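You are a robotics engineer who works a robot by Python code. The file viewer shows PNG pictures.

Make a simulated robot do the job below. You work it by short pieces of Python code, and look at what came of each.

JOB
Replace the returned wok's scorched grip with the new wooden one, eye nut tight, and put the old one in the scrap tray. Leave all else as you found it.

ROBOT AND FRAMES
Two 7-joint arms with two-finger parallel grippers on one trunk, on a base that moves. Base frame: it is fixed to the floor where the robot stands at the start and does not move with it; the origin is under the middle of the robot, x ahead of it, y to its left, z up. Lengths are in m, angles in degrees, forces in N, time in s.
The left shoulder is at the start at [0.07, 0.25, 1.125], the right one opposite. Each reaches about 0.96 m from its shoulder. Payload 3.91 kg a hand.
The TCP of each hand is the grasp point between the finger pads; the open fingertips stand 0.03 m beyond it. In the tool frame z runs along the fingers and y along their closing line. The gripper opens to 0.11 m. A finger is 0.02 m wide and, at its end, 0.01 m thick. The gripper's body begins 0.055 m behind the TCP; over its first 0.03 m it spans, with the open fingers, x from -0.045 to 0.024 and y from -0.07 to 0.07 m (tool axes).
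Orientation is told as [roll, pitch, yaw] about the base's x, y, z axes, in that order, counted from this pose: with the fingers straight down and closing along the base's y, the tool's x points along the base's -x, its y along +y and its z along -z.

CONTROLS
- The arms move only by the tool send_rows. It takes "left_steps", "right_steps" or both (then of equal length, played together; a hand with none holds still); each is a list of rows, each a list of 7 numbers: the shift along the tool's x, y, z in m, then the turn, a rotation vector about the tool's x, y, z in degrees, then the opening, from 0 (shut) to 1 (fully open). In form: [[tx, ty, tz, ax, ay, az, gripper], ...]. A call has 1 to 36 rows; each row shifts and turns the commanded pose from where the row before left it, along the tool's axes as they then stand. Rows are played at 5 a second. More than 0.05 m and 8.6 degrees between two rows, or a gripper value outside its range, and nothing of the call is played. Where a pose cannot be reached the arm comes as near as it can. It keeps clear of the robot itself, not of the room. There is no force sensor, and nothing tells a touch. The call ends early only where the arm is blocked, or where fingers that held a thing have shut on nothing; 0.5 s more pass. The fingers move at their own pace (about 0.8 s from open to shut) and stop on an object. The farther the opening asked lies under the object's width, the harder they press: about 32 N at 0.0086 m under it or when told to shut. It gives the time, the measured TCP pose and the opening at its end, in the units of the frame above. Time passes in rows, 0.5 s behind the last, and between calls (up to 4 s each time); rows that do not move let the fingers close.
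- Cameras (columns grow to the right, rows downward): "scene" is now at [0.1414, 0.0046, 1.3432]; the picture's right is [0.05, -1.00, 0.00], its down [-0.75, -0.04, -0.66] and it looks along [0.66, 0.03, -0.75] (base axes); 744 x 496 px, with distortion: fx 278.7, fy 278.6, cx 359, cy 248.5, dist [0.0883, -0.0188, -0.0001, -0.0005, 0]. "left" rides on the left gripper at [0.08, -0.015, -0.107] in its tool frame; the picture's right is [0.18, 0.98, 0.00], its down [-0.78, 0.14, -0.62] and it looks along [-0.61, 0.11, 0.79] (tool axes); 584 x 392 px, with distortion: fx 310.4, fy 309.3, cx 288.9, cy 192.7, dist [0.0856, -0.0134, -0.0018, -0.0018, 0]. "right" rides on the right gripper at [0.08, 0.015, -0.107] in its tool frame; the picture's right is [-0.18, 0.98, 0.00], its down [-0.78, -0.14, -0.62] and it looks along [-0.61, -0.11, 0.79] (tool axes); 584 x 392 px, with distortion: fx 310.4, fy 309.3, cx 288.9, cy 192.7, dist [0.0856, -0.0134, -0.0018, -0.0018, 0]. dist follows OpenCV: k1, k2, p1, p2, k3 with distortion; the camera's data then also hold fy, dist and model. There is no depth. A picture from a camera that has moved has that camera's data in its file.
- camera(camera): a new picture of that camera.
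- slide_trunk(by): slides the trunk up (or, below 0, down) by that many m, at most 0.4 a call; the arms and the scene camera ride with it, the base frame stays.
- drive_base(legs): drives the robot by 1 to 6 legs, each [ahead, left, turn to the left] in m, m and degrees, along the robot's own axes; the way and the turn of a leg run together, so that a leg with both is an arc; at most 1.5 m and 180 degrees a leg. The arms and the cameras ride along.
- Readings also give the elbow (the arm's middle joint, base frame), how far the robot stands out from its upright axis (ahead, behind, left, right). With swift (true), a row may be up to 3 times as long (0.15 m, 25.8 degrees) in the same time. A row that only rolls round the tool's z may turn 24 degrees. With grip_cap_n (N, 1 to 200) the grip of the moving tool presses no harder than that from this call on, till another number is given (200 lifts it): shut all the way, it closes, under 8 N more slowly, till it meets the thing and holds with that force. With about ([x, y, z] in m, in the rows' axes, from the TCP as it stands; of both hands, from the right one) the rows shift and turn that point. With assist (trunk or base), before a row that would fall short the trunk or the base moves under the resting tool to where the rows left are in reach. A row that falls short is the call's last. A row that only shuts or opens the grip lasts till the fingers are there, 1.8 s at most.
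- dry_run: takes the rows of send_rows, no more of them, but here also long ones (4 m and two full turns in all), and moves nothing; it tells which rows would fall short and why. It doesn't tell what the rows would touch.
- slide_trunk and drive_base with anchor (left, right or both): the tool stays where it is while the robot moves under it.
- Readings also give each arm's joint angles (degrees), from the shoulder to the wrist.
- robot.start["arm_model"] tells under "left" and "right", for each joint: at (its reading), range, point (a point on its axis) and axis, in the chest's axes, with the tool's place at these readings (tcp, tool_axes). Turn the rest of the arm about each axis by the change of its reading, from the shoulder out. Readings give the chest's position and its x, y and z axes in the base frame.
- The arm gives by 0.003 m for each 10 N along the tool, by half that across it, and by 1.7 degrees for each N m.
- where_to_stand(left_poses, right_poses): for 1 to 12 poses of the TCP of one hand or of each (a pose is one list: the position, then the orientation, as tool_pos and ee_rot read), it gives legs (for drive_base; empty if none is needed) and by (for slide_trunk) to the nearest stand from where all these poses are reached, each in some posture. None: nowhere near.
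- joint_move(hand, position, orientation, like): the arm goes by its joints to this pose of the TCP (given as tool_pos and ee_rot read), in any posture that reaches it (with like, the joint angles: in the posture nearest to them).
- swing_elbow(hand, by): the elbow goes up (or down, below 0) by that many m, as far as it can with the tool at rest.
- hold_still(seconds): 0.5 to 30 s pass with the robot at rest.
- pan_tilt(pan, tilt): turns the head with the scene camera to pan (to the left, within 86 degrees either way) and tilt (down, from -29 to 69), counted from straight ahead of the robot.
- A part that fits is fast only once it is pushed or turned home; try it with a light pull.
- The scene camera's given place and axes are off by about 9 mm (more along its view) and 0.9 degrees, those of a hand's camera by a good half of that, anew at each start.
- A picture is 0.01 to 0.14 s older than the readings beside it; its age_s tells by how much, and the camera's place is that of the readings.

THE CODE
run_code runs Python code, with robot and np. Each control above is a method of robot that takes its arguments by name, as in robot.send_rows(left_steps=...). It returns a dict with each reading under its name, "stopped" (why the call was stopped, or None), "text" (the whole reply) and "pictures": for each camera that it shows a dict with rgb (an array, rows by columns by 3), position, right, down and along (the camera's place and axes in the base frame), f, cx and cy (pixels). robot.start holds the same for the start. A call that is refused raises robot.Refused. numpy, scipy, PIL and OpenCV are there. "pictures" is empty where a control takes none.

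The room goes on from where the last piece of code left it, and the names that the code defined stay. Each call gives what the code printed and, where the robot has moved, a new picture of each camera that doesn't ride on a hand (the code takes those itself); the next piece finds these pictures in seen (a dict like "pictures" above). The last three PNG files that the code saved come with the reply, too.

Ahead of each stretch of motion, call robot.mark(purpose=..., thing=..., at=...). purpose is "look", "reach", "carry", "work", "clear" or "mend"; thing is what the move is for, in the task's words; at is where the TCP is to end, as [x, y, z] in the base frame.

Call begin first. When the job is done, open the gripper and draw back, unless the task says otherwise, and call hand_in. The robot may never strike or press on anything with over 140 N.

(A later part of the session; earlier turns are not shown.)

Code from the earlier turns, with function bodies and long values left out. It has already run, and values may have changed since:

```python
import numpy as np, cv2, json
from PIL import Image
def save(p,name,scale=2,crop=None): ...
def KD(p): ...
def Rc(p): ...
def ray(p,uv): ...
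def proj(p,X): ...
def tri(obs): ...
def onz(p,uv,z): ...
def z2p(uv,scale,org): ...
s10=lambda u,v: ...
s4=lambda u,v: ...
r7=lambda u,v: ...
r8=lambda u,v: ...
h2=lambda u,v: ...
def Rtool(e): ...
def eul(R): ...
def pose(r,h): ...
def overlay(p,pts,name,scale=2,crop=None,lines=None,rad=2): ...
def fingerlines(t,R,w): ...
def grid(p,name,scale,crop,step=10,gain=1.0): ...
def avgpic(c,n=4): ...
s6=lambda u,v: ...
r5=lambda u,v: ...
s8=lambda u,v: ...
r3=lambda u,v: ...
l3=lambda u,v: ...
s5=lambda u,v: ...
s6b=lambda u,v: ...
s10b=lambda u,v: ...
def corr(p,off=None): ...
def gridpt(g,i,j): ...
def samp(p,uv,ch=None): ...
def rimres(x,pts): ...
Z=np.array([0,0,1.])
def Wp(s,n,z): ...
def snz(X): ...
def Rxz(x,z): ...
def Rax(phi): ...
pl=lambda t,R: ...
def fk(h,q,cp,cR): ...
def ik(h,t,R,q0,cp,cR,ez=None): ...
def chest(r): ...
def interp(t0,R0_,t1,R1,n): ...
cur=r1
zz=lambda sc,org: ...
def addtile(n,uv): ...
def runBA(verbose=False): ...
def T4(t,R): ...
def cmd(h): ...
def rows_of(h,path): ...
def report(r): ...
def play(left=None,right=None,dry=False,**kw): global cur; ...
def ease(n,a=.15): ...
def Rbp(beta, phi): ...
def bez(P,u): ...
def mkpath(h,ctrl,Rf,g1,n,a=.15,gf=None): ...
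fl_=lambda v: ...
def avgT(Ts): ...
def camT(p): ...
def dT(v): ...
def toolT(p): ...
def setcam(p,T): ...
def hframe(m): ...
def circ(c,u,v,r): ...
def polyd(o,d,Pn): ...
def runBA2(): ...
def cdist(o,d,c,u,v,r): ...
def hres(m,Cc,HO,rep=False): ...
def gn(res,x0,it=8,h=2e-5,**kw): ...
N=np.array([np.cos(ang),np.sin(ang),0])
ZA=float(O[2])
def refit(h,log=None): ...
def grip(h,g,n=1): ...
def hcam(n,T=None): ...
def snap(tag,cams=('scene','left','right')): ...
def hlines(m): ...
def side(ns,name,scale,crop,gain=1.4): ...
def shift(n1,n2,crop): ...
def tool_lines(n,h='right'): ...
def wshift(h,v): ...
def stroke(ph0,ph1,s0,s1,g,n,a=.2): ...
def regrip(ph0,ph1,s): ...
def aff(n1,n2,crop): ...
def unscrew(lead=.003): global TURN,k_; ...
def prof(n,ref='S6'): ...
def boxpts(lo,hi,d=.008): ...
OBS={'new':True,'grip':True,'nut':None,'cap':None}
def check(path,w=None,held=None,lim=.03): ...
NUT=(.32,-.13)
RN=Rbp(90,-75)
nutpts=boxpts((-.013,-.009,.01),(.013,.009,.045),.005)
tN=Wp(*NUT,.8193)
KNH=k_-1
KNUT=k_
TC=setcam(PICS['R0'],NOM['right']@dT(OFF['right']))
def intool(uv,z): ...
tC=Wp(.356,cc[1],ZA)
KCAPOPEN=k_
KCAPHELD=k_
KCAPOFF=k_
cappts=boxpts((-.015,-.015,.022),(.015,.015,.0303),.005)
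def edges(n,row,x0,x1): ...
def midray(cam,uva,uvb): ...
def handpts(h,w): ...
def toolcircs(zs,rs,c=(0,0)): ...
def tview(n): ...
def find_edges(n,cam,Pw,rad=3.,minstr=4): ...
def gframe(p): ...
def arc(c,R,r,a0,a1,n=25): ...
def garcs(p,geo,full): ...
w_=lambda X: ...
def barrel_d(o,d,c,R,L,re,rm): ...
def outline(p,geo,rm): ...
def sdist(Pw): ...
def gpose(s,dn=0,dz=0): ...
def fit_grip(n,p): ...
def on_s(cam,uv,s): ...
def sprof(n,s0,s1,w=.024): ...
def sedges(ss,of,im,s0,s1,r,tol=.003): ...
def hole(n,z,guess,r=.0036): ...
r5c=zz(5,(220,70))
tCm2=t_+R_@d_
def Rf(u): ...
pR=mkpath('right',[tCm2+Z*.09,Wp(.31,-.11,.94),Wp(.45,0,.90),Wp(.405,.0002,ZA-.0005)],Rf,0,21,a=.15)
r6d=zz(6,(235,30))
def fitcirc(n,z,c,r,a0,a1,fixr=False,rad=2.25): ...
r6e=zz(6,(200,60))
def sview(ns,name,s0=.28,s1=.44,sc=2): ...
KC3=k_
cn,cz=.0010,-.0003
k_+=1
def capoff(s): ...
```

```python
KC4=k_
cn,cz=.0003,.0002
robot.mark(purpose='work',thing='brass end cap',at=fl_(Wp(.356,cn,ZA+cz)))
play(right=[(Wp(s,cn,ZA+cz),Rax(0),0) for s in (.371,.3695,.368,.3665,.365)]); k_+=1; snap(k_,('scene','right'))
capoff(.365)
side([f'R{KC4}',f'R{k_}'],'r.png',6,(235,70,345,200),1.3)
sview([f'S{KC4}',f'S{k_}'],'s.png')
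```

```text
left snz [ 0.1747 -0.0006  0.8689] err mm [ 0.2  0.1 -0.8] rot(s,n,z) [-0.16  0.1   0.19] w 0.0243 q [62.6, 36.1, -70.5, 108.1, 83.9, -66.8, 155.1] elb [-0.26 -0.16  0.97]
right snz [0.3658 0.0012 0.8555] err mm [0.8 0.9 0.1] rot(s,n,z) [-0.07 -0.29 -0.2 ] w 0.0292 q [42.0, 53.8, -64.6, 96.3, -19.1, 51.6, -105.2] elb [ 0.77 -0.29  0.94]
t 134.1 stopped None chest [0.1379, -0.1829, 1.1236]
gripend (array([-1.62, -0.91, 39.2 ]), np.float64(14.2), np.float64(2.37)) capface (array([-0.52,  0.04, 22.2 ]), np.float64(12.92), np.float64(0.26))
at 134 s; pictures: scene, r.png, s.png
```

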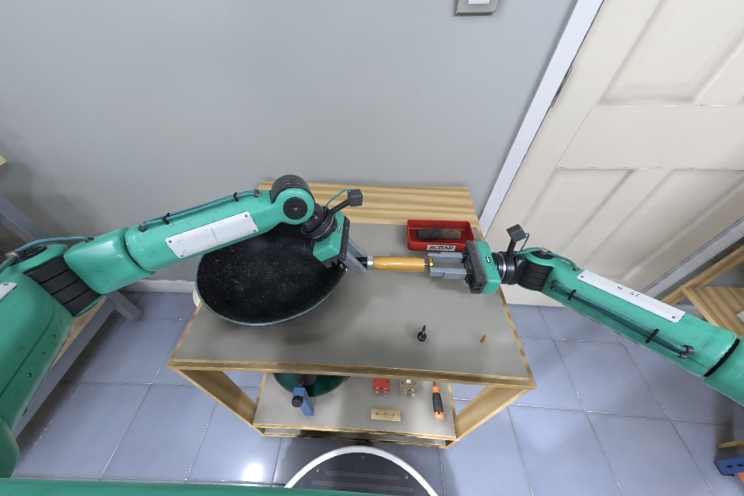

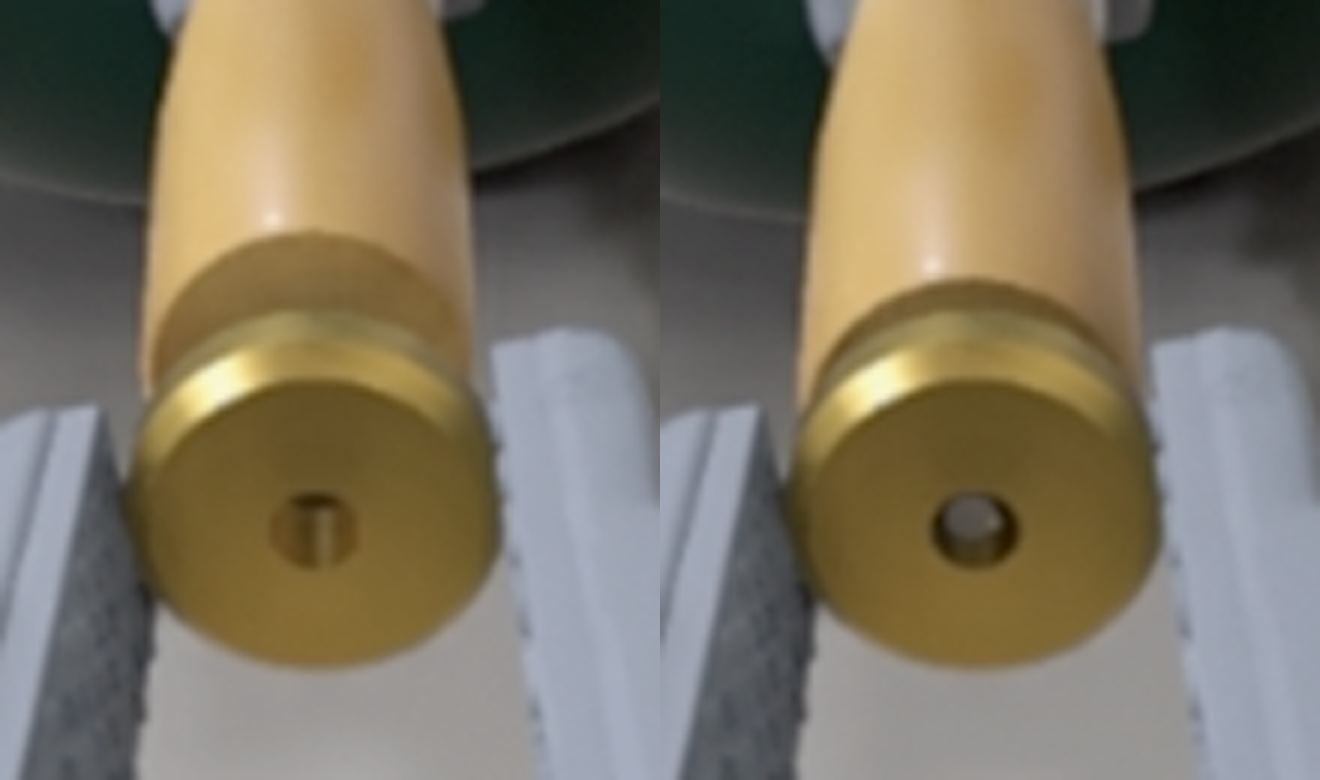

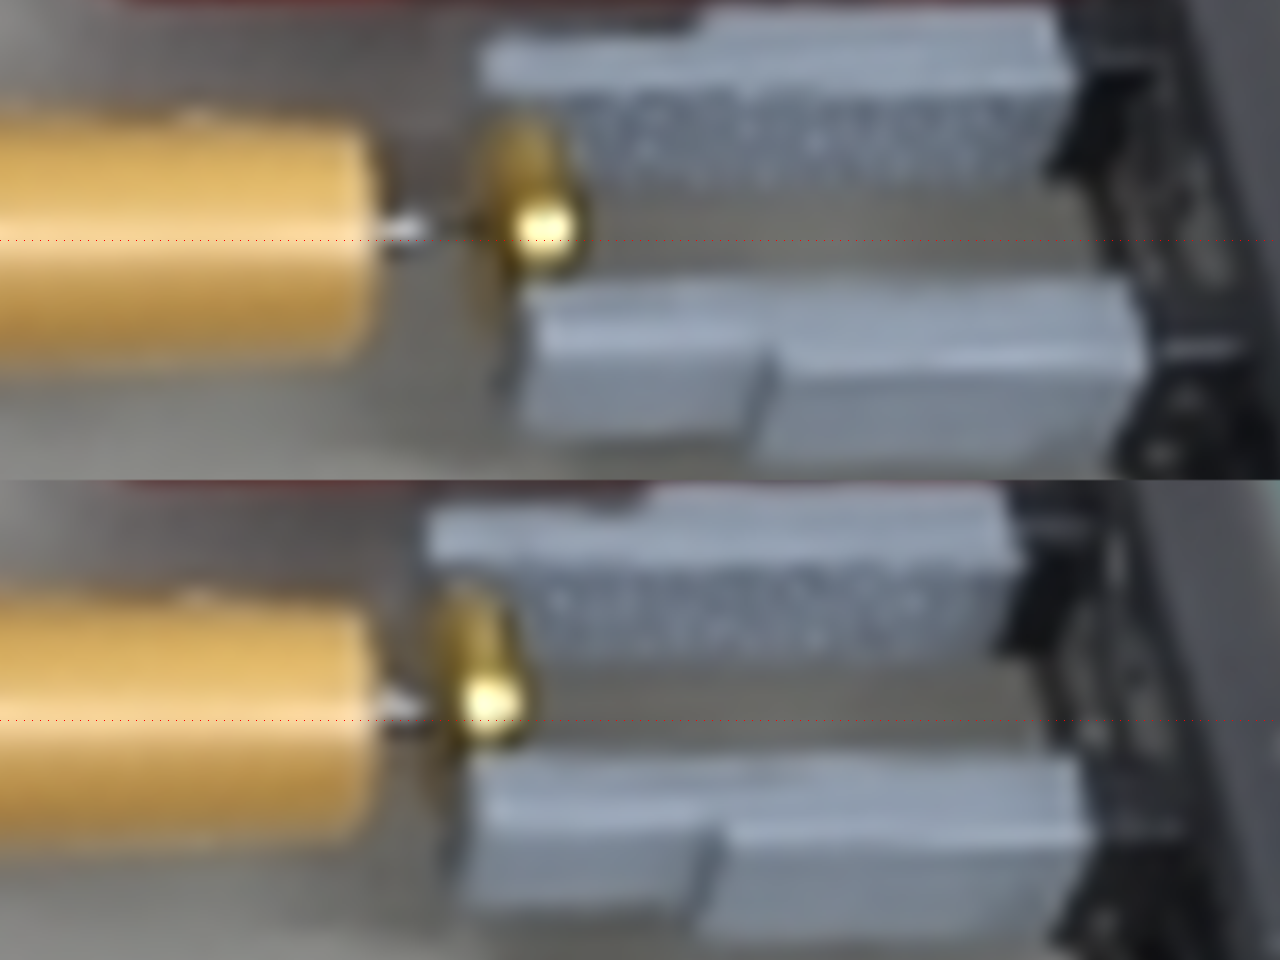

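```python
cn,cz=-.0001,-.0002
play(right=[(Wp(s,cn,ZA+cz),Rax(0),0) for s in (.362,.359,.356,.354)]); k_+=1; snap(k_); KC5=k_
side([f'R{KCAPHELD}',f'R{k_}'],'r.png',6,(235,40,345,200),1.3)
sview([f'S{KCAPHELD}',f'S{k_}'],'s.png',.19,.37)
```

```text
left snz [ 0.1747 -0.0006  0.8688] err mm [ 0.2  0.1 -0.9] rot(s,n,z) [-0.16  0.1   0.19] w 0.0243 q [62.6, 36.1, -70.5, 108.1, 83.9, -66.8, 155.1] elb [-0.26 -0.16  0.97]
right snz [0.3549 0.0002 0.8547] err mm [ 0.9  0.3 -0.3] rot(s,n,z) [-0.03 -0.2  -0.2 ] w 0.0292 q [42.0, 53.0, -64.8, 96.8, -19.6, 50.4, -104.9] elb [ 0.76 -0.29  0.94]
t 135.1 stopped None chest [0.1379, -0.1831, 1.1236]
at 135 s; pictures: scene, r.png, s.png
```

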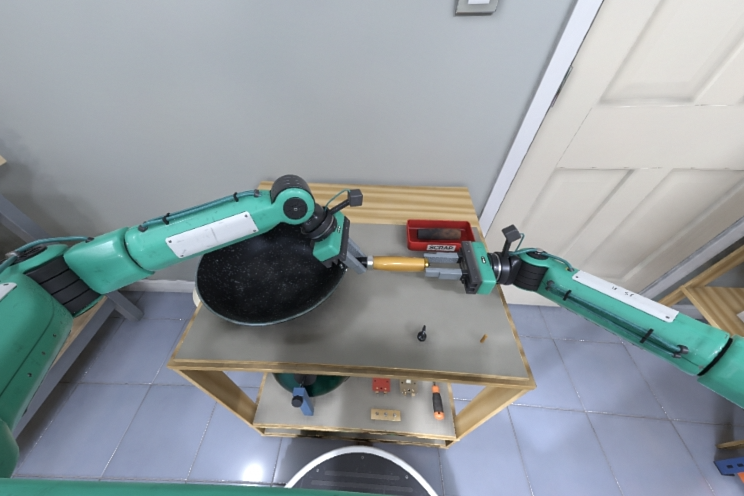

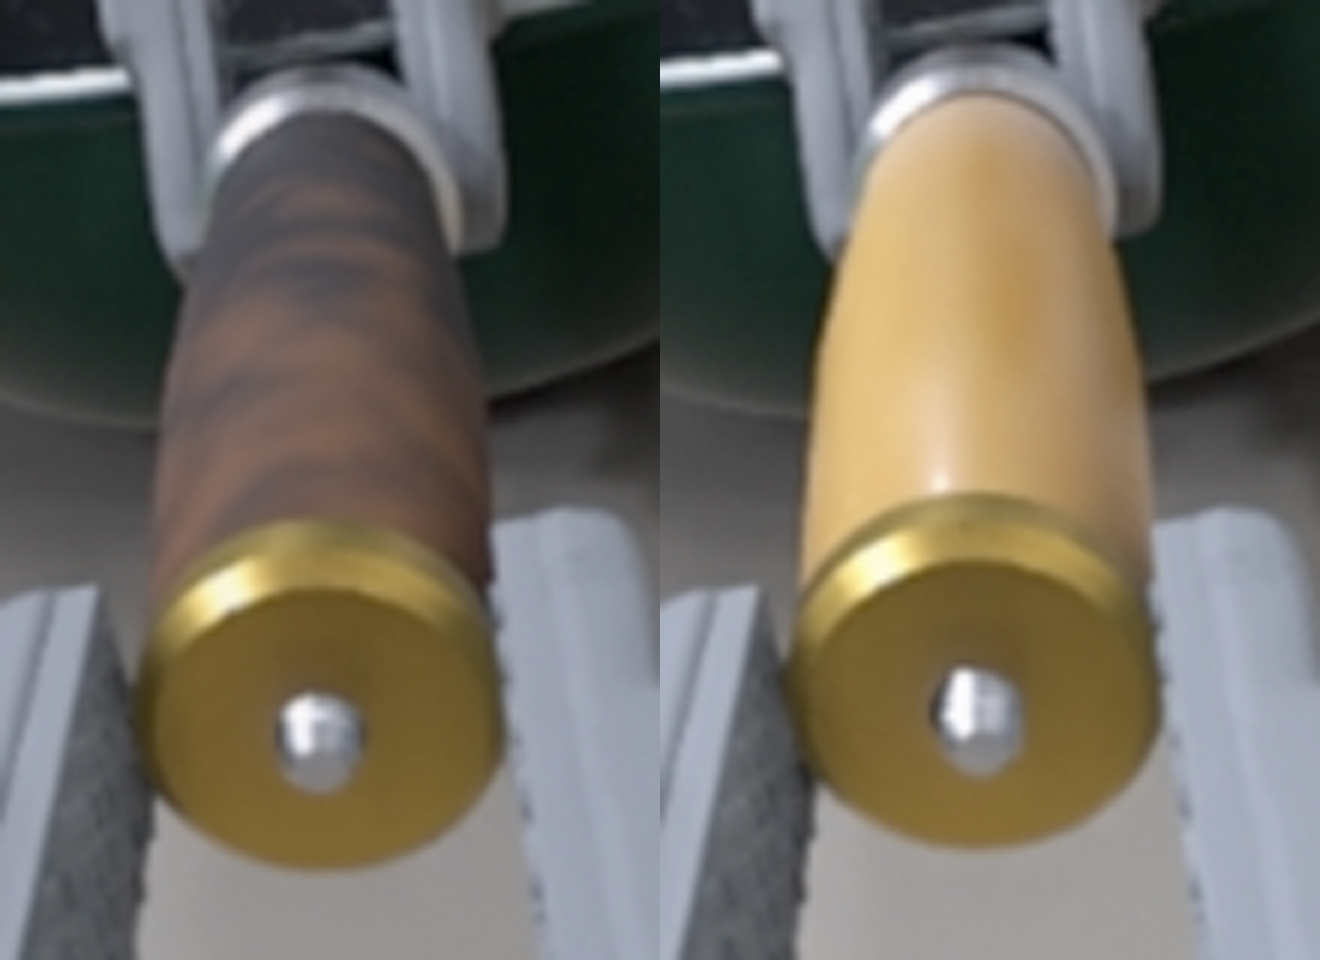

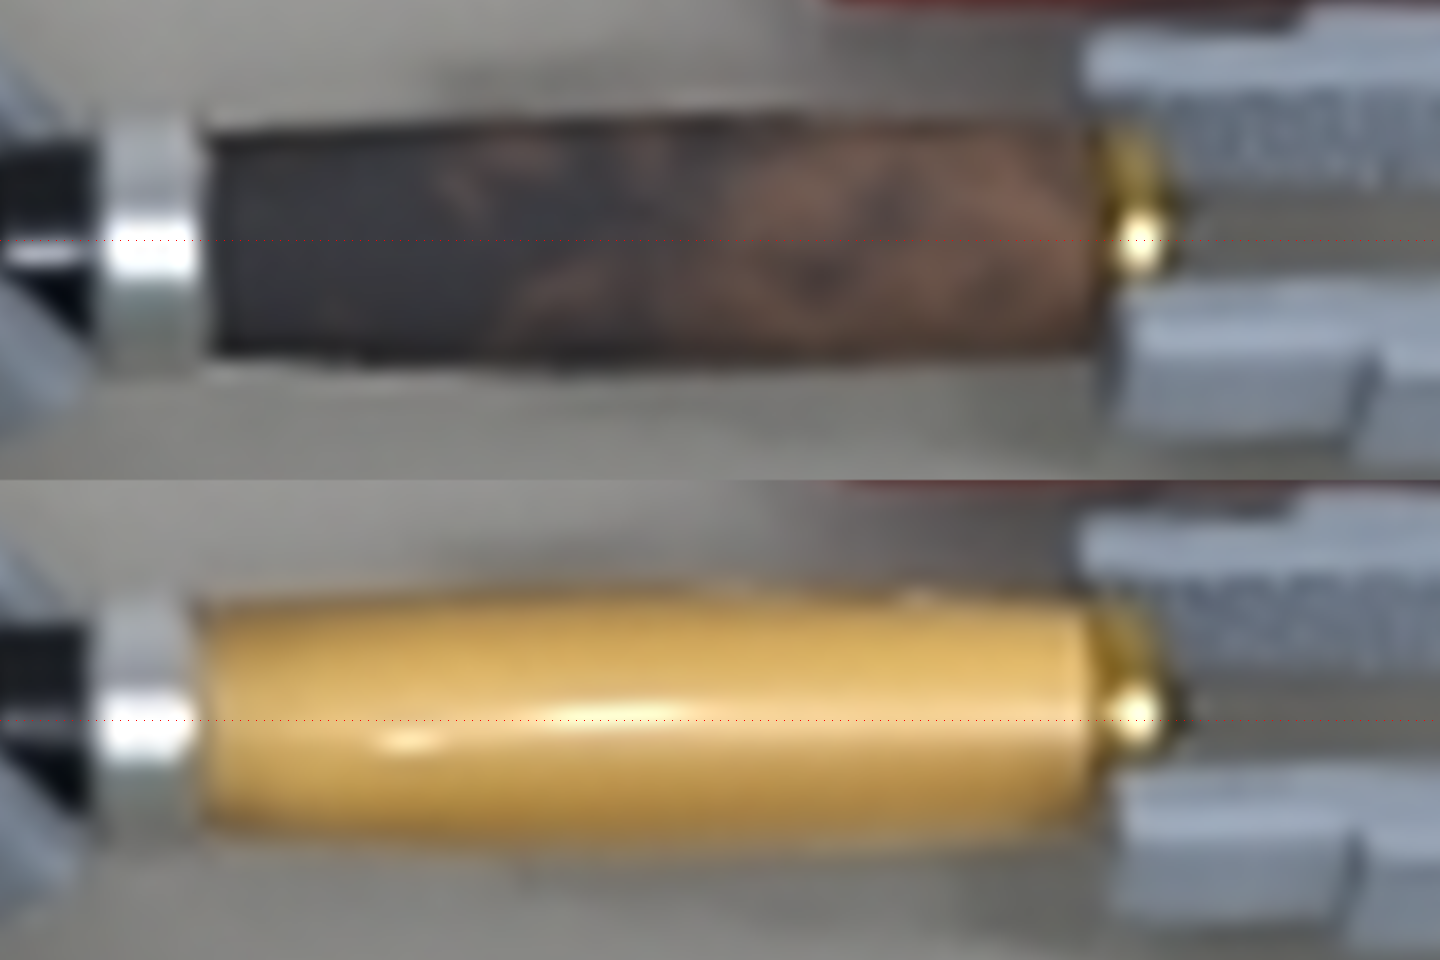

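```python
robot.mark(purpose='clear',thing='brass end cap',at=fl_(Wp(.38,0,ZA)))
play(right=grip('right',.42),grip_cap_n=200)
def Rf(u): v=np.clip((u-.08)/.8,0,1); return Rbp(90*v,-75*v)
pR=mkpath('right',[Wp(.44,0,ZA),Wp(.39,-.05,.96),Wp(*NUT,.93),tN+Z*.03],Rf,.25,20,a=.15,gf=lambda u:np.clip((u-.3)/.5,0,1))
check(pR)
if play(right=pR,dry=True):
    robot.mark(purpose='reach',thing='eye nut',at=fl_(tN))
    play(right=pR); k_+=1; snap(k_,('scene','right'))
    side([f'R{KNUT}',f'R{k_}'],'r.png',6,(235,70,345,200),1.8)
```

```text
left snz [ 0.1747 -0.0006  0.8688] err mm [ 0.2  0.1 -0.9] rot(s,n,z) [-0.16  0.1   0.19] w 0.0243 q [62.6, 36.0, -70.5, 108.1, 83.9, -66.8, 155.1] elb [-0.26 -0.16  0.97]
right snz [ 0.353  -0.0006  0.8551] err mm [-1.  -0.5  0.1] rot(s,n,z) [-0.11 -0.17 -0.1 ] w 0.0463 q [42.0, 52.8, -64.8, 96.8, -19.6, 50.3, -104.8] elb [ 0.77 -0.29  0.94]
t 135.7 stopped None chest [0.1378, -0.1829, 1.1236]
near: {('fing', 'nut'): (0.006, 19), ('fing', 'handle'): (0.006, 0), ('wrist', 'table'): (0.015, 0)} q [  79.   38.  -94.  128. -103.   87.  -74.] 0.0
right_steps 20 0.015912896829065444 8.612282645497013
every row is in reach
left snz [ 0.1747 -0.0006  0.8688] err mm [ 0.2  0.1 -0.9] rot(s,n,z) [-0.16 -0.    0.19] w 0.0243 q [62.5, 36.0, -70.5, 108.1, 83.8, -66.7, 155.1] elb [-0.27 -0.16  0.98]
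right snz [ 0.319  -0.1322  0.8494] err mm [-1.  -2.2  0.1] rot(s,n,z) [-0.08 -0.29 -0.  ] w 0.0275 q [80.3, 38.1, -95.0, 129.0, -103.0, 86.6, -73.4] elb [ 0.69 -0.14  1.07]
t 140.1 stopped None chest [0.1379, -0.1825, 1.1244]
at 140 s; pictures: scene, r.png
```

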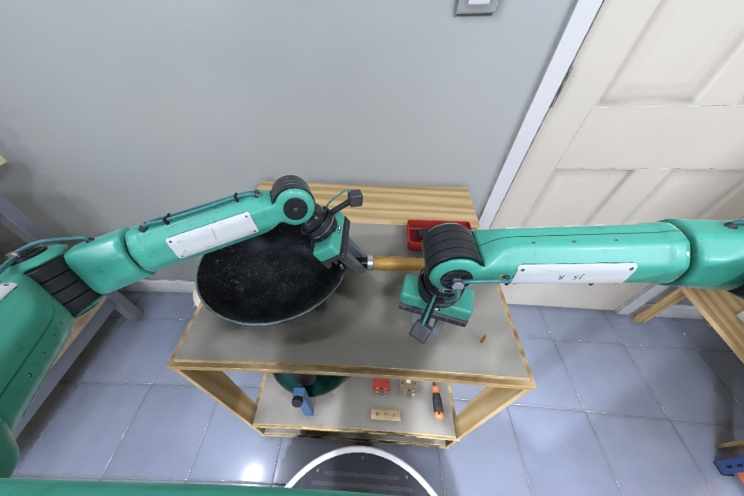

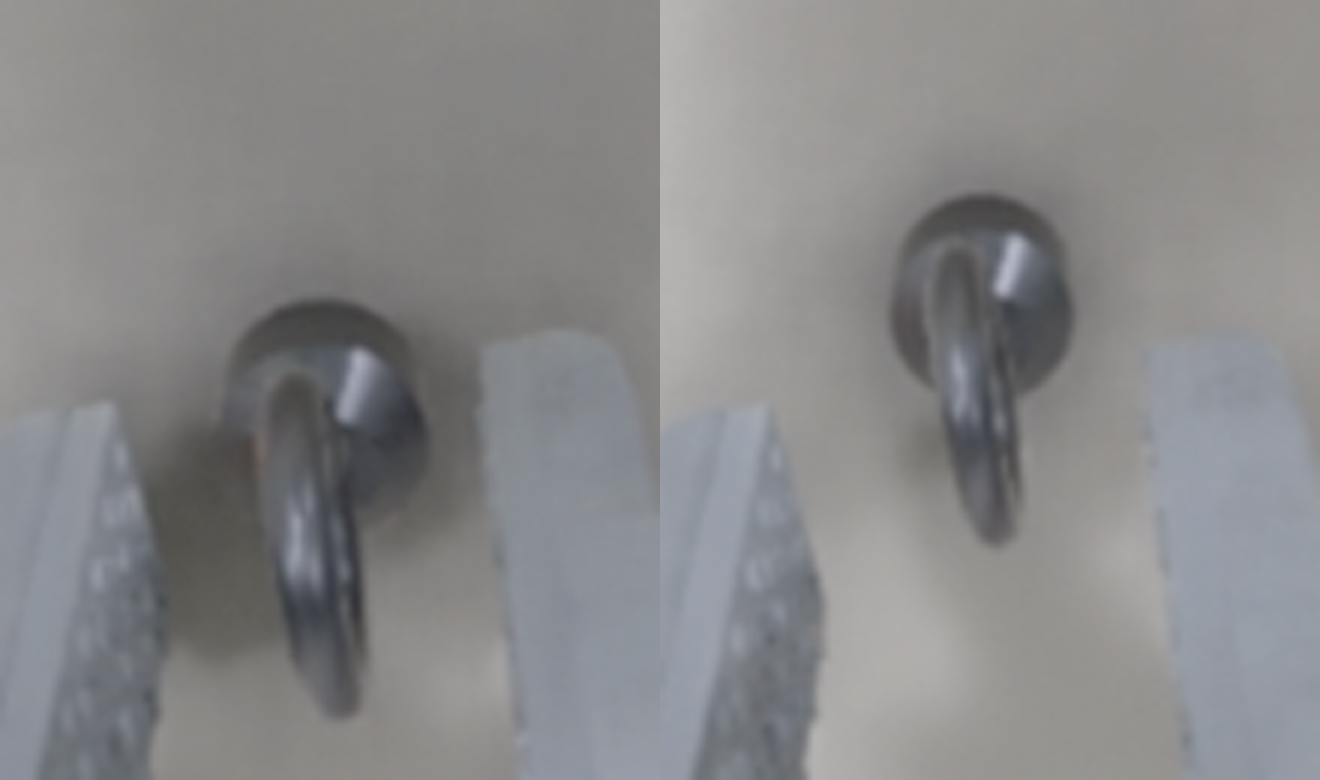

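```python
a_=fitcirc(f'R{KNUT}',.0448,(0,0),.009,-60,80,1,rad=4); b_=fitcirc(f'R{k_}',.0748,(-.001,0),.009,-60,80,1,rad=4); print(a_,b_)
t_,R_=cmd('right'); d_=(b_[0]-a_[0])/1000
tN2=t_+R_@d_
play(right=mkpath('right',[tN2+Z*.012,tN2],RN,.16,5,a=.4)); k_+=1; snap(k_,('right',))
print(fitcirc(f'R{k_}',.0448,(0,0),.009,-60,80,1,rad=4),aff(f'R{KNUT}',f'R{k_}',(274,116,303,192)))
side([f'R{KNUT}',f'R{k_}'],'r.png',6,(235,70,345,200),1.8)
```

```text
(array([-0.86,  0.31, 44.8 ]), np.float64(9.0), np.float64(0.6)) (array([-3.68, -0.52, 74.8 ]), np.float64(9.0), np.float64(0.36))
left snz [ 0.1747 -0.0006  0.8688] err mm [ 0.2  0.1 -0.9] rot(s,n,z) [-0.16 -0.    0.19] w 0.0243 q [62.5, 36.0, -70.5, 108.1, 83.8, -66.7, 155.1] elb [-0.27 -0.16  0.98]
right snz [ 0.3192 -0.1281  0.8186] err mm [-2.4 -0.6 -0.7] rot(s,n,z) [-0.39 -0.31  0.  ] w 0.0182 q [78.4, 37.8, -97.9, 127.1, -106.4, 84.0, -74.2] elb [ 0.69 -0.14  1.06]
t 141.4 stopped None chest [0.137, -0.1823, 1.1247]
(array([-0.96, -0.68, 44.8 ]), np.float64(9.0), np.float64(1.03)) [-2.1104  0.6836]
at 141 s; pictures: scene, r.png
```

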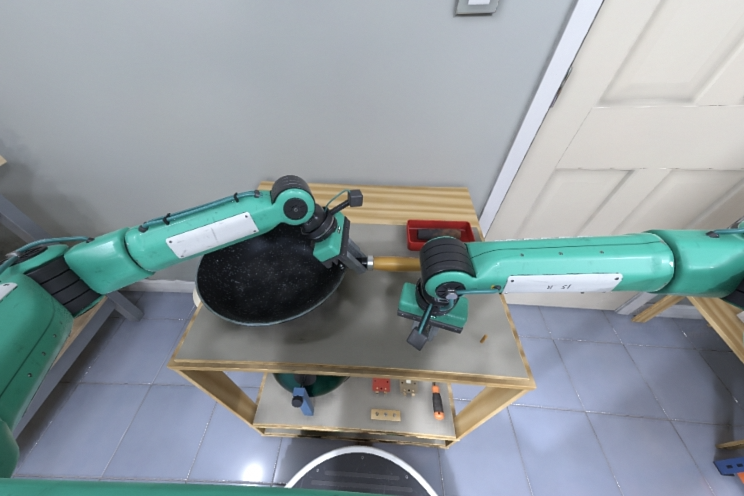

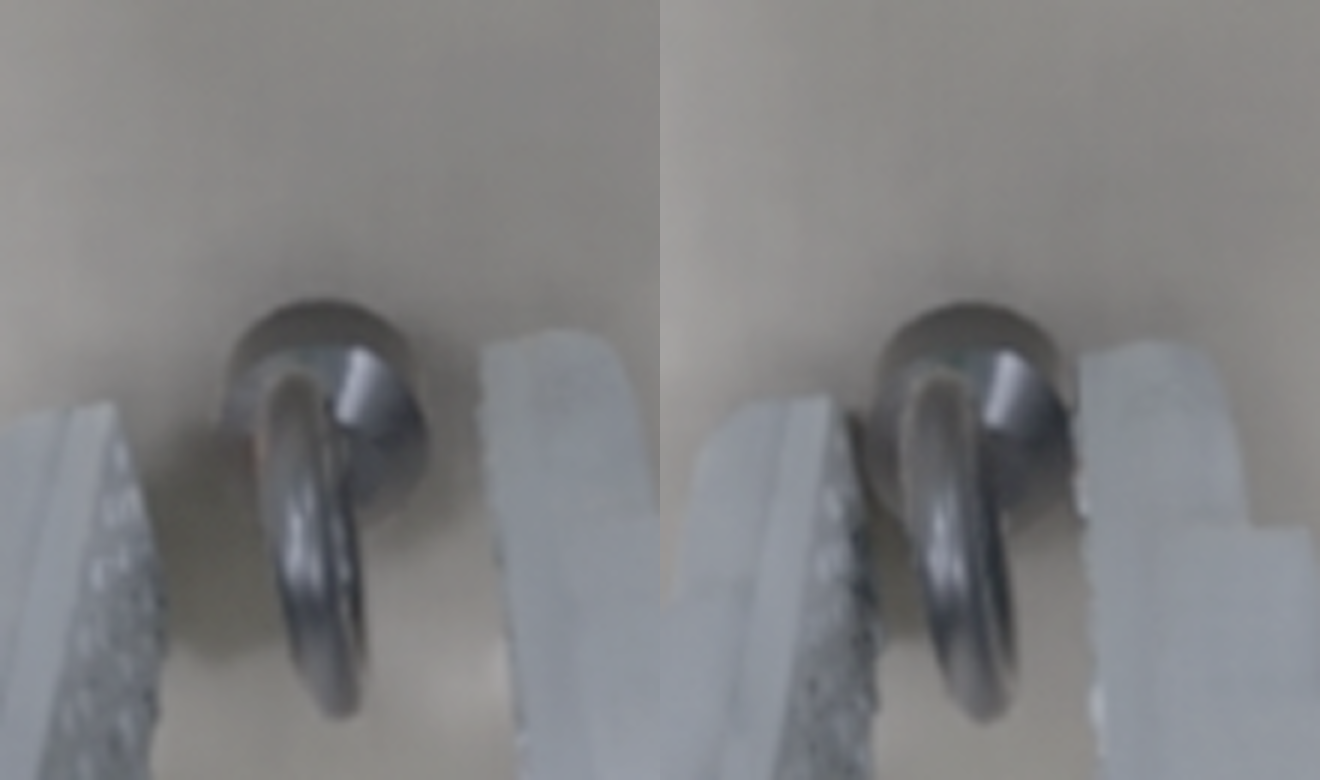

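```python
tN3=tN2+RN@np.array([-.0002,-.0008,0])
play(right=[(tN3,RN,.12),(tN3,RN,0)]); k_+=1; snap(k_,('right',)); KN2=k_
print(aff(f'R{KNH}',f'R{k_}',(272,116,305,133)))
OBS['nut']=None
def Rf(u): v=np.clip((u-.1)/.8,0,1); return Rbp(90*(1-v),-75)
pR=mkpath('right',[tN3+Z*.07,Wp(.35,-.10,.94),Wp(.455,0,.89),Wp(.41,0,ZA)],Rf,0,18,a=.15)
check(pR,.004,nutpts)
if .003<cur['right_width']<.0055 and play(right=pR,dry=True):
    robot.mark(purpose='carry',thing='eye nut',at=fl_(Wp(.383,0,ZA)))
    play(right=pR); k_+=1; snap(k_)
    side(['R25',f'R{k_}'],'r.png',6,(235,30,345,200),1.3)
    sview(['S25',f'S{k_}'],'s.png')
```

```text
left snz [ 0.1747 -0.0006  0.8688] err mm [ 0.2  0.1 -0.9] rot(s,n,z) [-0.16 -0.    0.19] w 0.0243 q [62.5, 36.0, -70.5, 108.1, 83.8, -66.7, 155.1] elb [-0.27 -0.16  0.98]
right snz [ 0.3202 -0.1279  0.8195] err mm [-2.2 -0.3  0.2] rot(s,n,z) [-0.49 -0.28  0.  ] w 0.0041 q [78.5, 38.0, -97.9, 127.0, -106.2, 84.0, -74.5] elb [ 0.69 -0.15  1.06]
t 142.4 stopped None chest [0.137, -0.1823, 1.1247]
[-0.422  -1.7839]
near: {('fing', 'table'): (0.019, 0), ('body', 'table'): (0.014, 17), ('held', 'handle'): (0.023, 17), ('held', 'table'): (0.003, 0)} q [  29.   52.  -45.   93.  -30.   61. -172.] 0.0
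right_steps 18 0.017679809807389642 7.336956521739146
every row is in reach
left snz [ 0.1745 -0.0003  0.8681] err mm [-0.   0.4 -1.6] rot(s,n,z) [-0.08  0.1   0.24] w 0.0243 q [62.6, 36.1, -70.5, 108.1, 83.9, -66.8, 155.1] elb [-0.26 -0.17  0.97]
right snz [0.409  0.0007 0.8549] err mm [-1.   0.7 -0.3] rot(s,n,z) [-0.3   0.1   0.07] w 0.0041 q [27.7, 51.6, -42.9, 94.2, -31.2, 61.5, -170.8] elb [ 0.76 -0.33  0.9 ]
t 146.5 stopped None chest [0.1366, -0.1838, 1.1231]
at 146 s; pictures: scene, r.png, s.png
```

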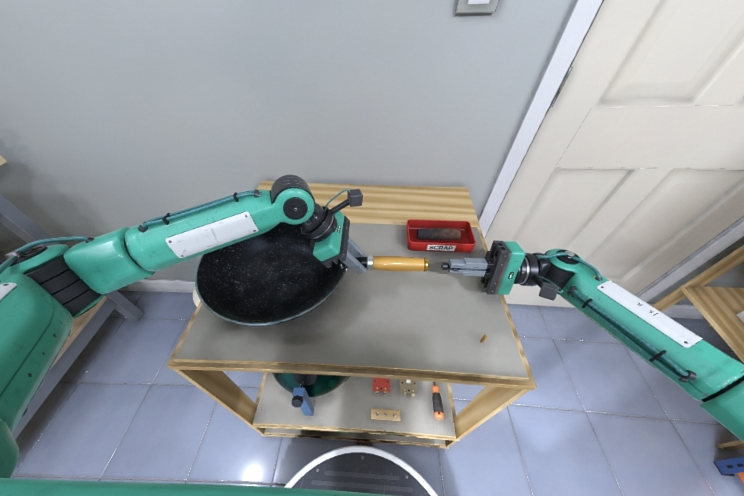

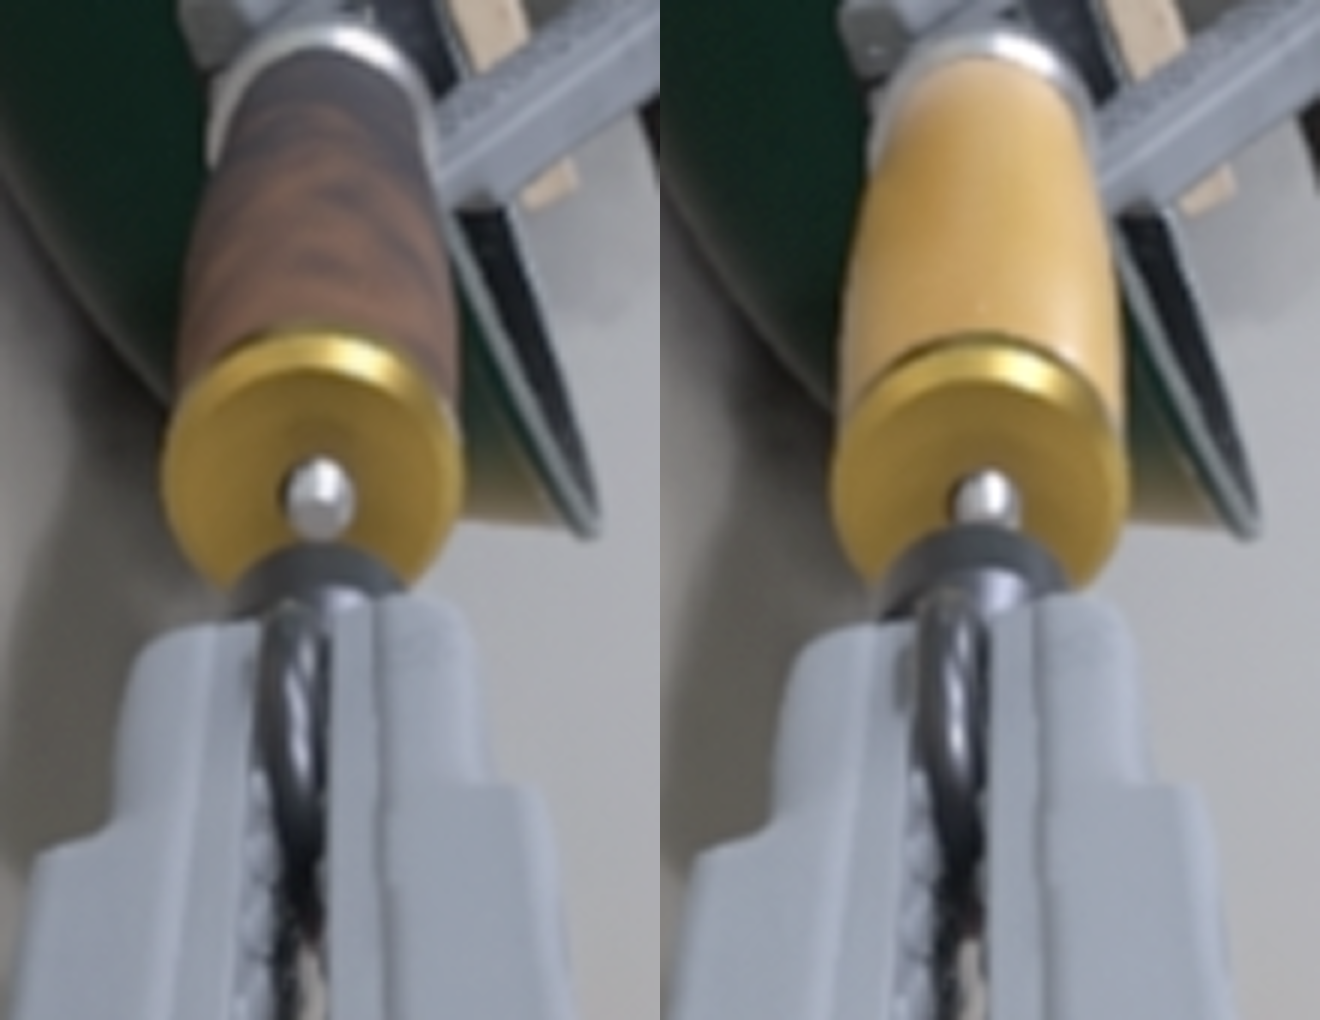

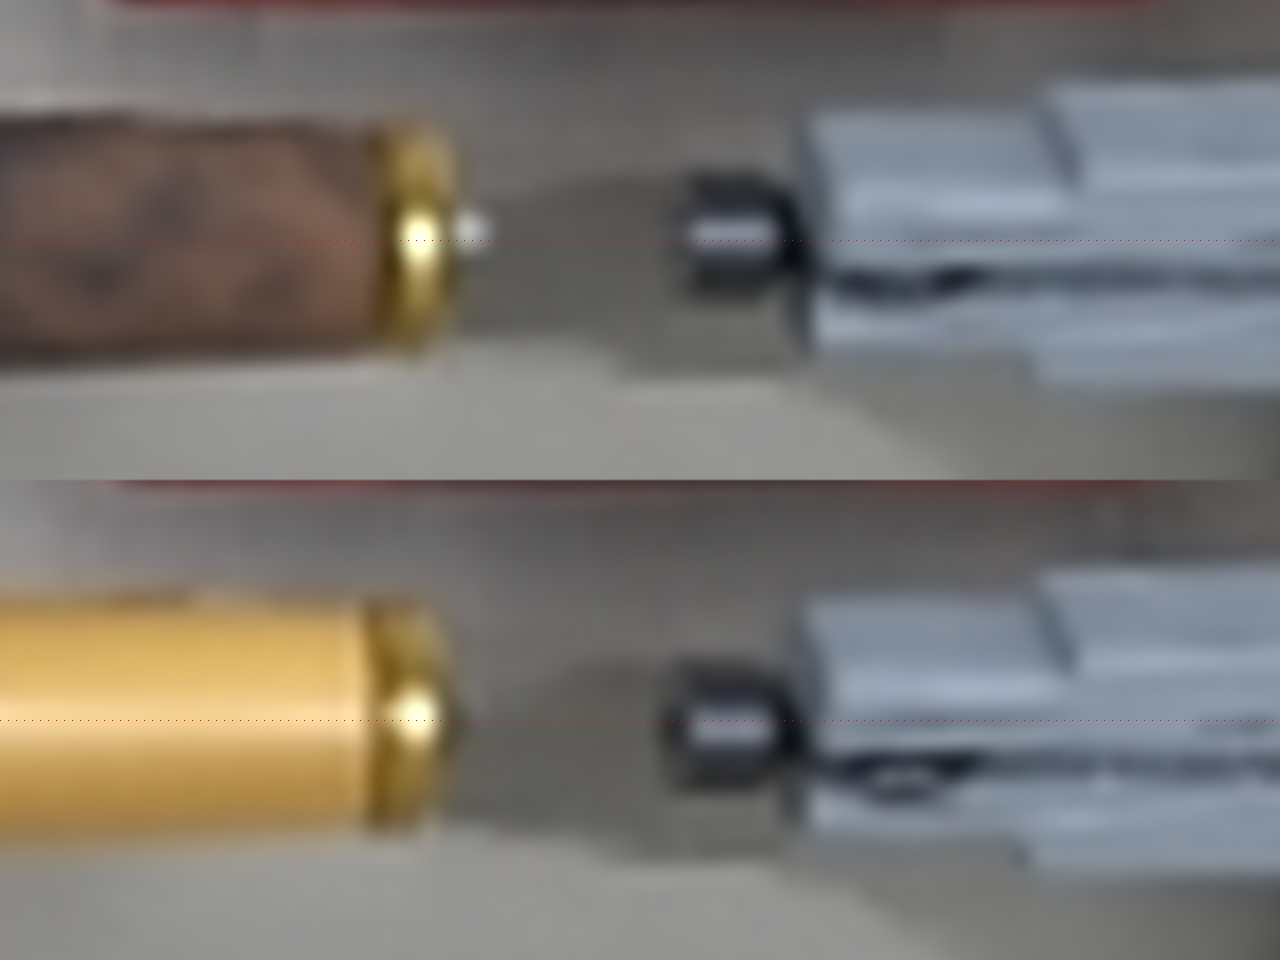

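```python
KN3=k_
def nutoff(n,s,zn):
    cap=fitcirc(n,s-.3338,(-.001,0),.0129,-70,90,1,rad=3); nut=fitcirc(n,zn,(0,0),.009,-45,65,1,rad=3)
    print(n,'cap',cap,'nut',nut,'diff',cap[0]-nut[0]); return (cap[0]-nut[0])/1000
nutoff('R25',.4102,.0448); nutoff('R24',.385,.0448); nutoff('R22',.3825,.0448); nutoff('R9',.379,.0448); d_=nutoff(f'R{k_}',.4098,.0453)
for n in ('S25',f'S{k_}'):
    ss,of,im=sprof(n,.3,.44); print(n,'cap',sedges(ss,of,im,.327,.332,.015),'nut',sedges(ss,of,im,.366,.372,.0085))
print(aff(f'R{KN2}',f'R{k_}',(276,126,292,170)))
overlay(tview(f'R{k_}'),None,'r.png',8,(245,70,335,170),toolcircs([.076],[.0129],(-.001,0))+toolcircs([.0453],[.009],(0,0)))
```

```text
R25 cap (array([-1.43, -1.17, 76.4 ]), np.float64(12.9), np.float64(0.37)) nut (array([-0.94, -0.01, 44.8 ]), np.float64(9.0), np.float64(0.63)) diff [-0.49 -1.16 31.6 ]
R24 cap (array([-1.47, -0.74, 51.2 ]), np.float64(12.9), np.float64(0.31)) nut (array([-0.86,  0.1 , 44.8 ]), np.float64(9.0), np.float64(0.43)) diff [-0.61 -0.84  6.4 ]
R22 cap (array([-0.23, -0.88, 48.7 ]), np.float64(12.9), np.float64(0.29)) nut (array([ 0.12,  0.  , 44.8 ]), np.float64(9.0), np.float64(0.42)) diff [-0.35 -0.88  3.9 ]
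R9 cap (array([-0.78, -0.82, 45.2 ]), np.float64(12.9), np.float64(0.6)) nut (array([-0.49, -0.05, 44.8 ]), np.float64(9.0), np.float64(1.0)) diff [-0.29 -0.77  0.4 ]
R57 cap (array([-0.05,  1.9 , 76.  ]), np.float64(12.9), np.float64(2.35)) nut (array([ 0.49, -0.02, 45.3 ]), np.float64(9.0), np.float64(1.11)) diff [-0.54  1.92 30.7 ]
S25 cap [ 14.77 -14.46   0.16] nut [ 8.68 -7.74  0.47]
S57 cap [ 14.36 -14.16   0.1 ] nut [ 7.77 -9.15 -0.69]
[-25.4717 -66.6685]
at 146 s; pictures: r.png
```

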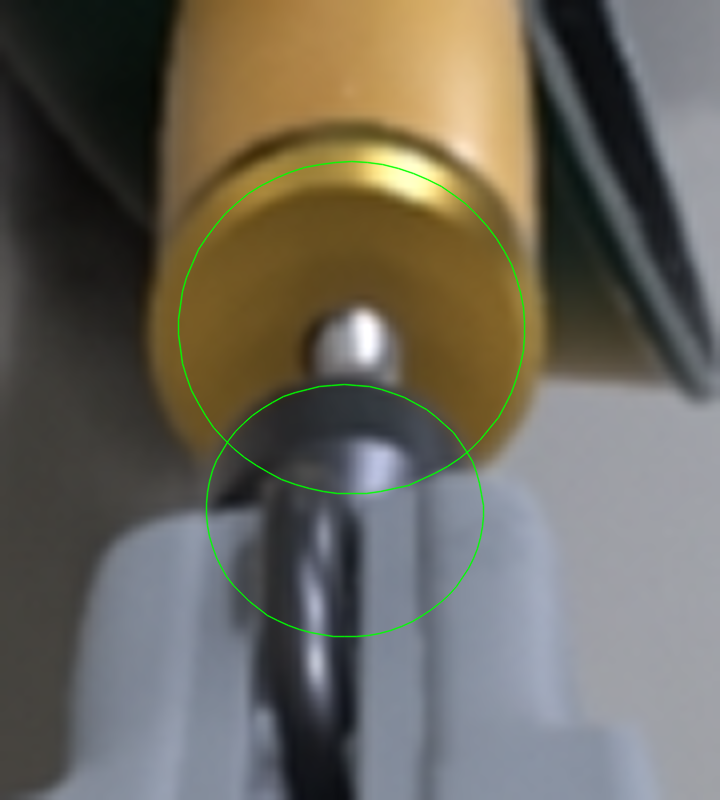

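```python
def nutoff(n,s,zn,g=(-.001,-.0006)):
    cap=fitcirc(n,s-.3338,g,.0129,-70,90,1,rad=2.5); nut=fitcirc(n,zn,(0.0004,0),.009,-45,65,1,rad=2.5)
    print(n,'cap',cap,'nut',nut,'diff',cap[0]-nut[0]); return (cap[0]-nut[0])/1000-np.array([-.00035,-.00085,0])
d_=nutoff(f'R{k_}',.4098,.0453,(-.0028,-.0005)); d_[2]=0
w_off=Rax(-75)@d_; print(w_off@N,w_off[2])
cn,cz=float(w_off@N),float(w_off[2])
if abs(cn)<.004 and abs(cz)<.003:
    cn*=.75; cz*=.75
    play(right=mkpath('right',[Wp(.395,cn,ZA+cz),Wp(.3865,cn,ZA+cz)],Rax(-75),0,5,a=.4)); k_+=1; snap(k_,('scene','right'))
    d_=nutoff(f'R{k_}',.3865,.0453); d_[2]=0; w_off=Rax(-75)@d_; print(w_off@N,w_off[2])
    side(['R24',f'R{k_}'],'r.png',7,(245,70,335,180),1.3)
    sview(['S24',f'S{k_}'],'s.png')
```

```text
R57 cap (array([-2.52, -0.6 , 76.  ]), np.float64(12.9), np.float64(0.46)) nut (array([ 0.47, -0.03, 45.3 ]), np.float64(9.0), np.float64(0.68)) diff [-2.99 -0.57 30.7 ]
0.002622513514031846 -0.0004128230477097156
left snz [ 0.1744 -0.0005  0.8681] err mm [-0.1  0.2 -1.6] rot(s,n,z) [-0.08  0.1   0.24] w 0.0243 q [62.6, 36.0, -70.5, 108.1, 83.9, -66.8, 155.0] elb [-0.26 -0.17  0.97]
right snz [0.3876 0.0003 0.8551] err mm [ 1.1 -1.6  0.2] rot(s,n,z) [-0.3   0.1   0.07] w 0.0041 q [23.7, 45.8, -35.4, 95.1, -39.9, 62.3, -164.6] elb [ 0.74 -0.33  0.87]
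t 147.8 stopped None chest [0.1371, -0.1835, 1.1243]
R58 cap (array([-0.64, -1.35, 52.7 ]), np.float64(12.9), np.float64(0.25)) nut (array([ 0.64, -0.06, 45.3 ]), np.float64(9.0), np.float64(0.22)) diff [-1.28 -1.29  7.4 ]
0.0007844306386037243 -0.0006657090755125346
at 148 s; pictures: scene, r.png, s.png
```

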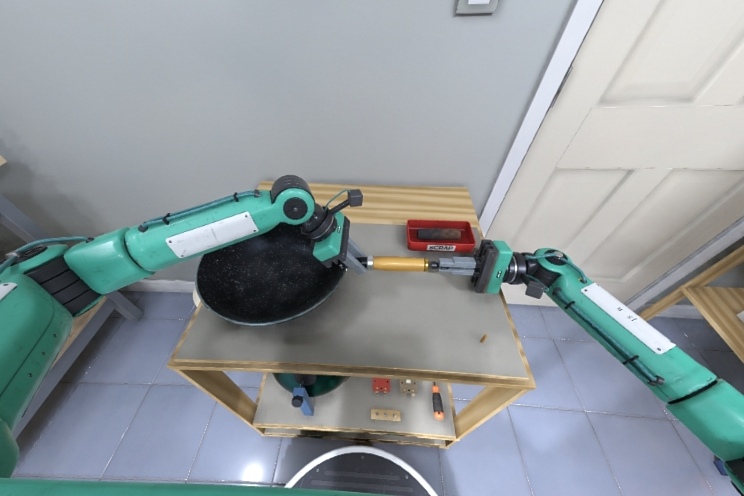

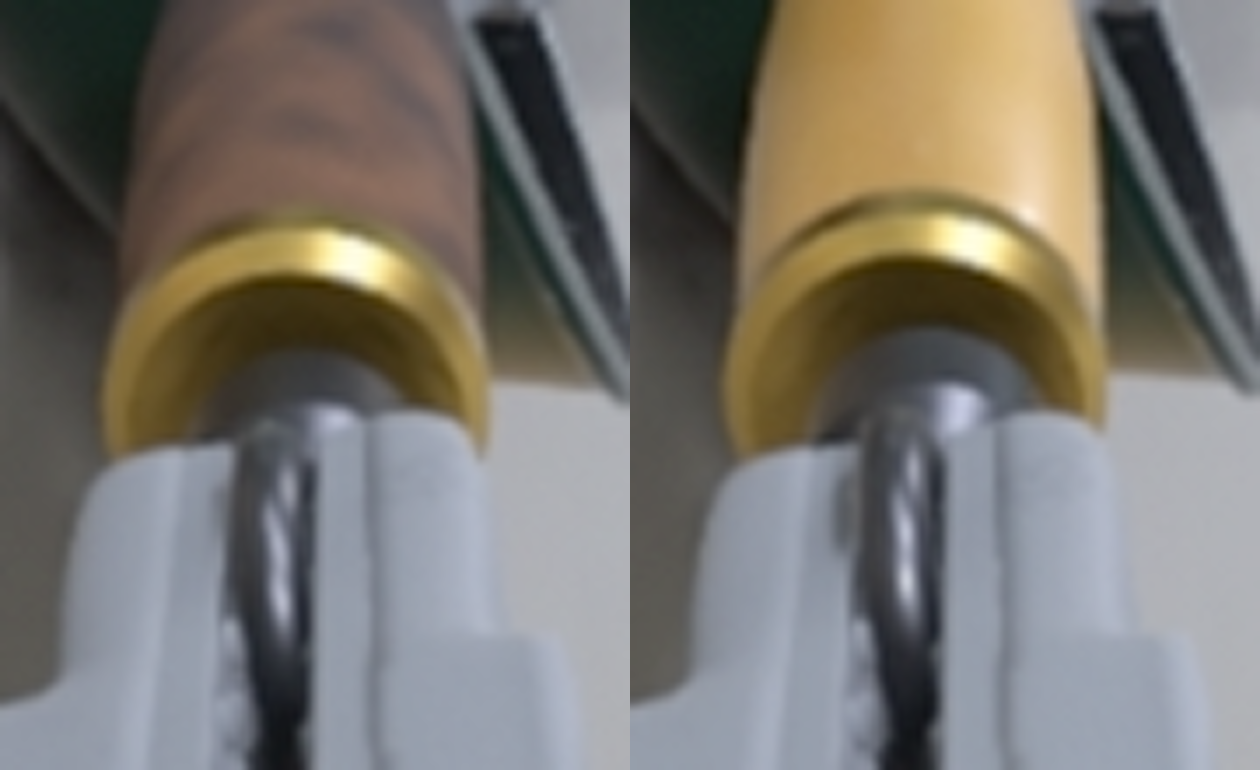

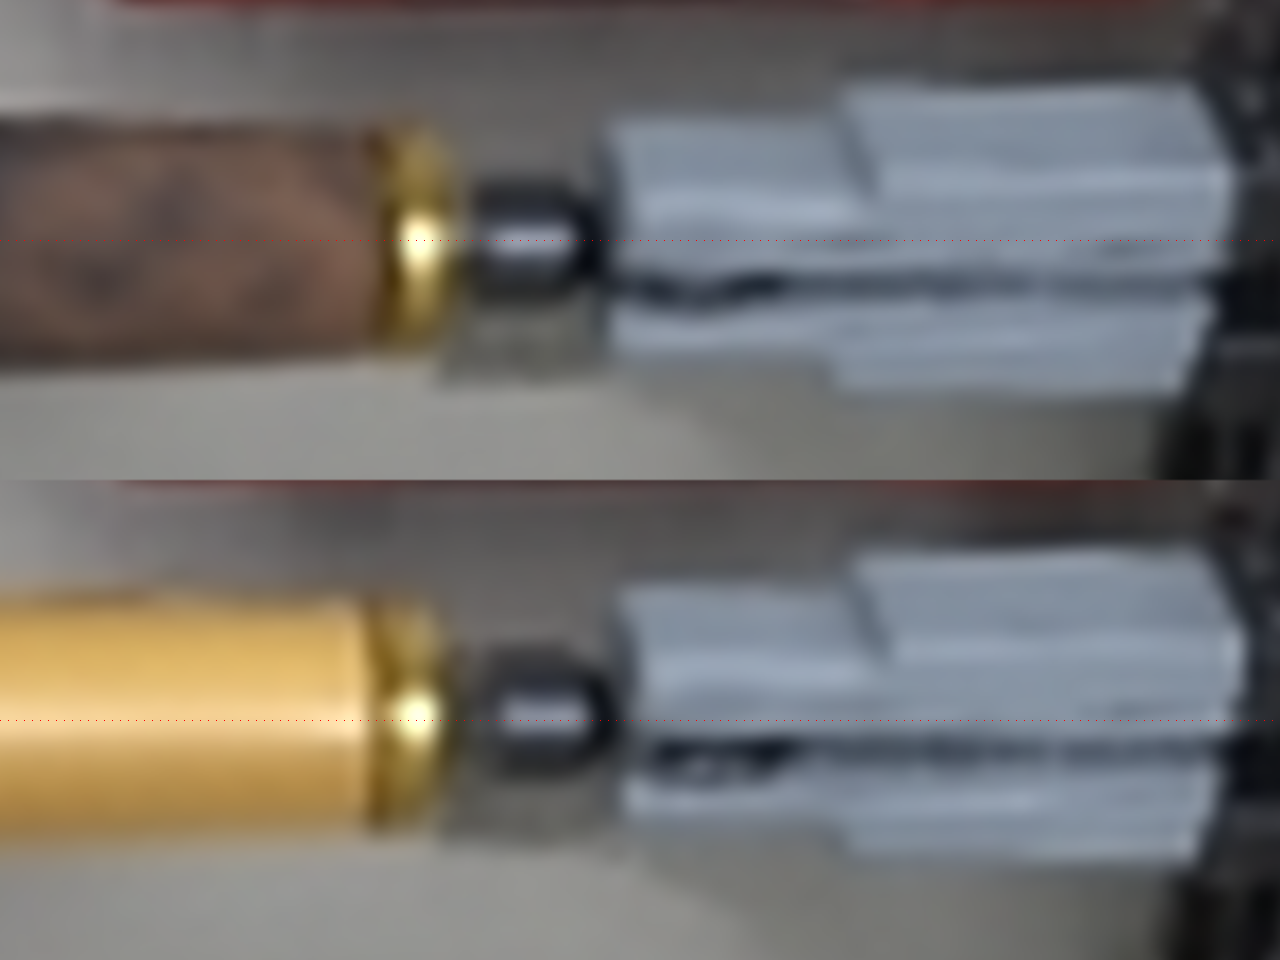

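```python
KN4=k_
def npose(s,ph,an,az,ecc=.0011): R=Rax(ph); return Wp(s,an,ZA+az)-R[:,0]*ecc,R
robot.mark(purpose='work',thing='eye nut',at=fl_(Wp(.378,0,ZA)))
play(right=[(*npose(s,-75,.0013,-.0005),0) for s in (.385,.383,.381)]); k_+=1; snap(k_,('scene','right')); ka=k_
nutoff(f'R{k_}',.383,.0453)
play(right=[(*npose(.381-.001*u,-75+180*u,.0013-.0008*u,-.0005*(1-u)),0) for u in ease(14,.2)]); k_+=1; snap(k_,('scene','right')); KN5=k_
side([f'R{ka}',f'R{k_}','R23'],'r.png',5,(245,70,335,180),1.3)
sview([f'S{ka}',f'S{k_}','S23'],'s.png',.29,.40)
```

```text
left snz [ 0.1748 -0.0007  0.8679] err mm [ 0.3  0.  -1.8] rot(s,n,z) [-0.08  0.1   0.34] w 0.0243 q [62.5, 36.1, -70.5, 108.1, 83.8, -66.7, 155.1] elb [-0.26 -0.17  0.97]
right snz [0.3827 0.0016 0.853 ] err mm [ 1.7 -0.7 -1.4] rot(s,n,z) [-0.3   0.19  0.35] w 0.0041 q [24.0, 45.2, -35.7, 94.8, -40.1, 62.4, -164.6] elb [ 0.73 -0.33  0.87]
t 148.8 stopped None chest [0.137, -0.184, 1.1244]
R59 cap (array([ 0.19, -0.96, 49.2 ]), np.float64(12.9), np.float64(0.25)) nut (array([ 0.67, -0.15, 45.3 ]), np.float64(9.0), np.float64(0.33)) diff [-0.48 -0.81  3.9 ]
left snz [ 0.1742 -0.0004  0.8682] err mm [-0.3  0.3 -1.5] rot(s,n,z) [-0.25  0.2   0.13] w 0.0243 q [62.6, 36.1, -70.5, 108.1, 83.9, -66.9, 155.0] elb [-0.26 -0.17  0.98]
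right snz [ 0.3822 -0.0005  0.8559] err mm [2.2 0.  0.4] rot(s,n,z) [-0.3  -0.19 -0.05] w 0.0041 q [50.4, 57.2, -76.7, 95.9, -9.3, 52.2, -7.5] elb [ 0.78 -0.29  0.98]
t 151.9 stopped None chest [0.1372, -0.1839, 1.1242]
at 152 s; pictures: scene, r.png, s.png
```

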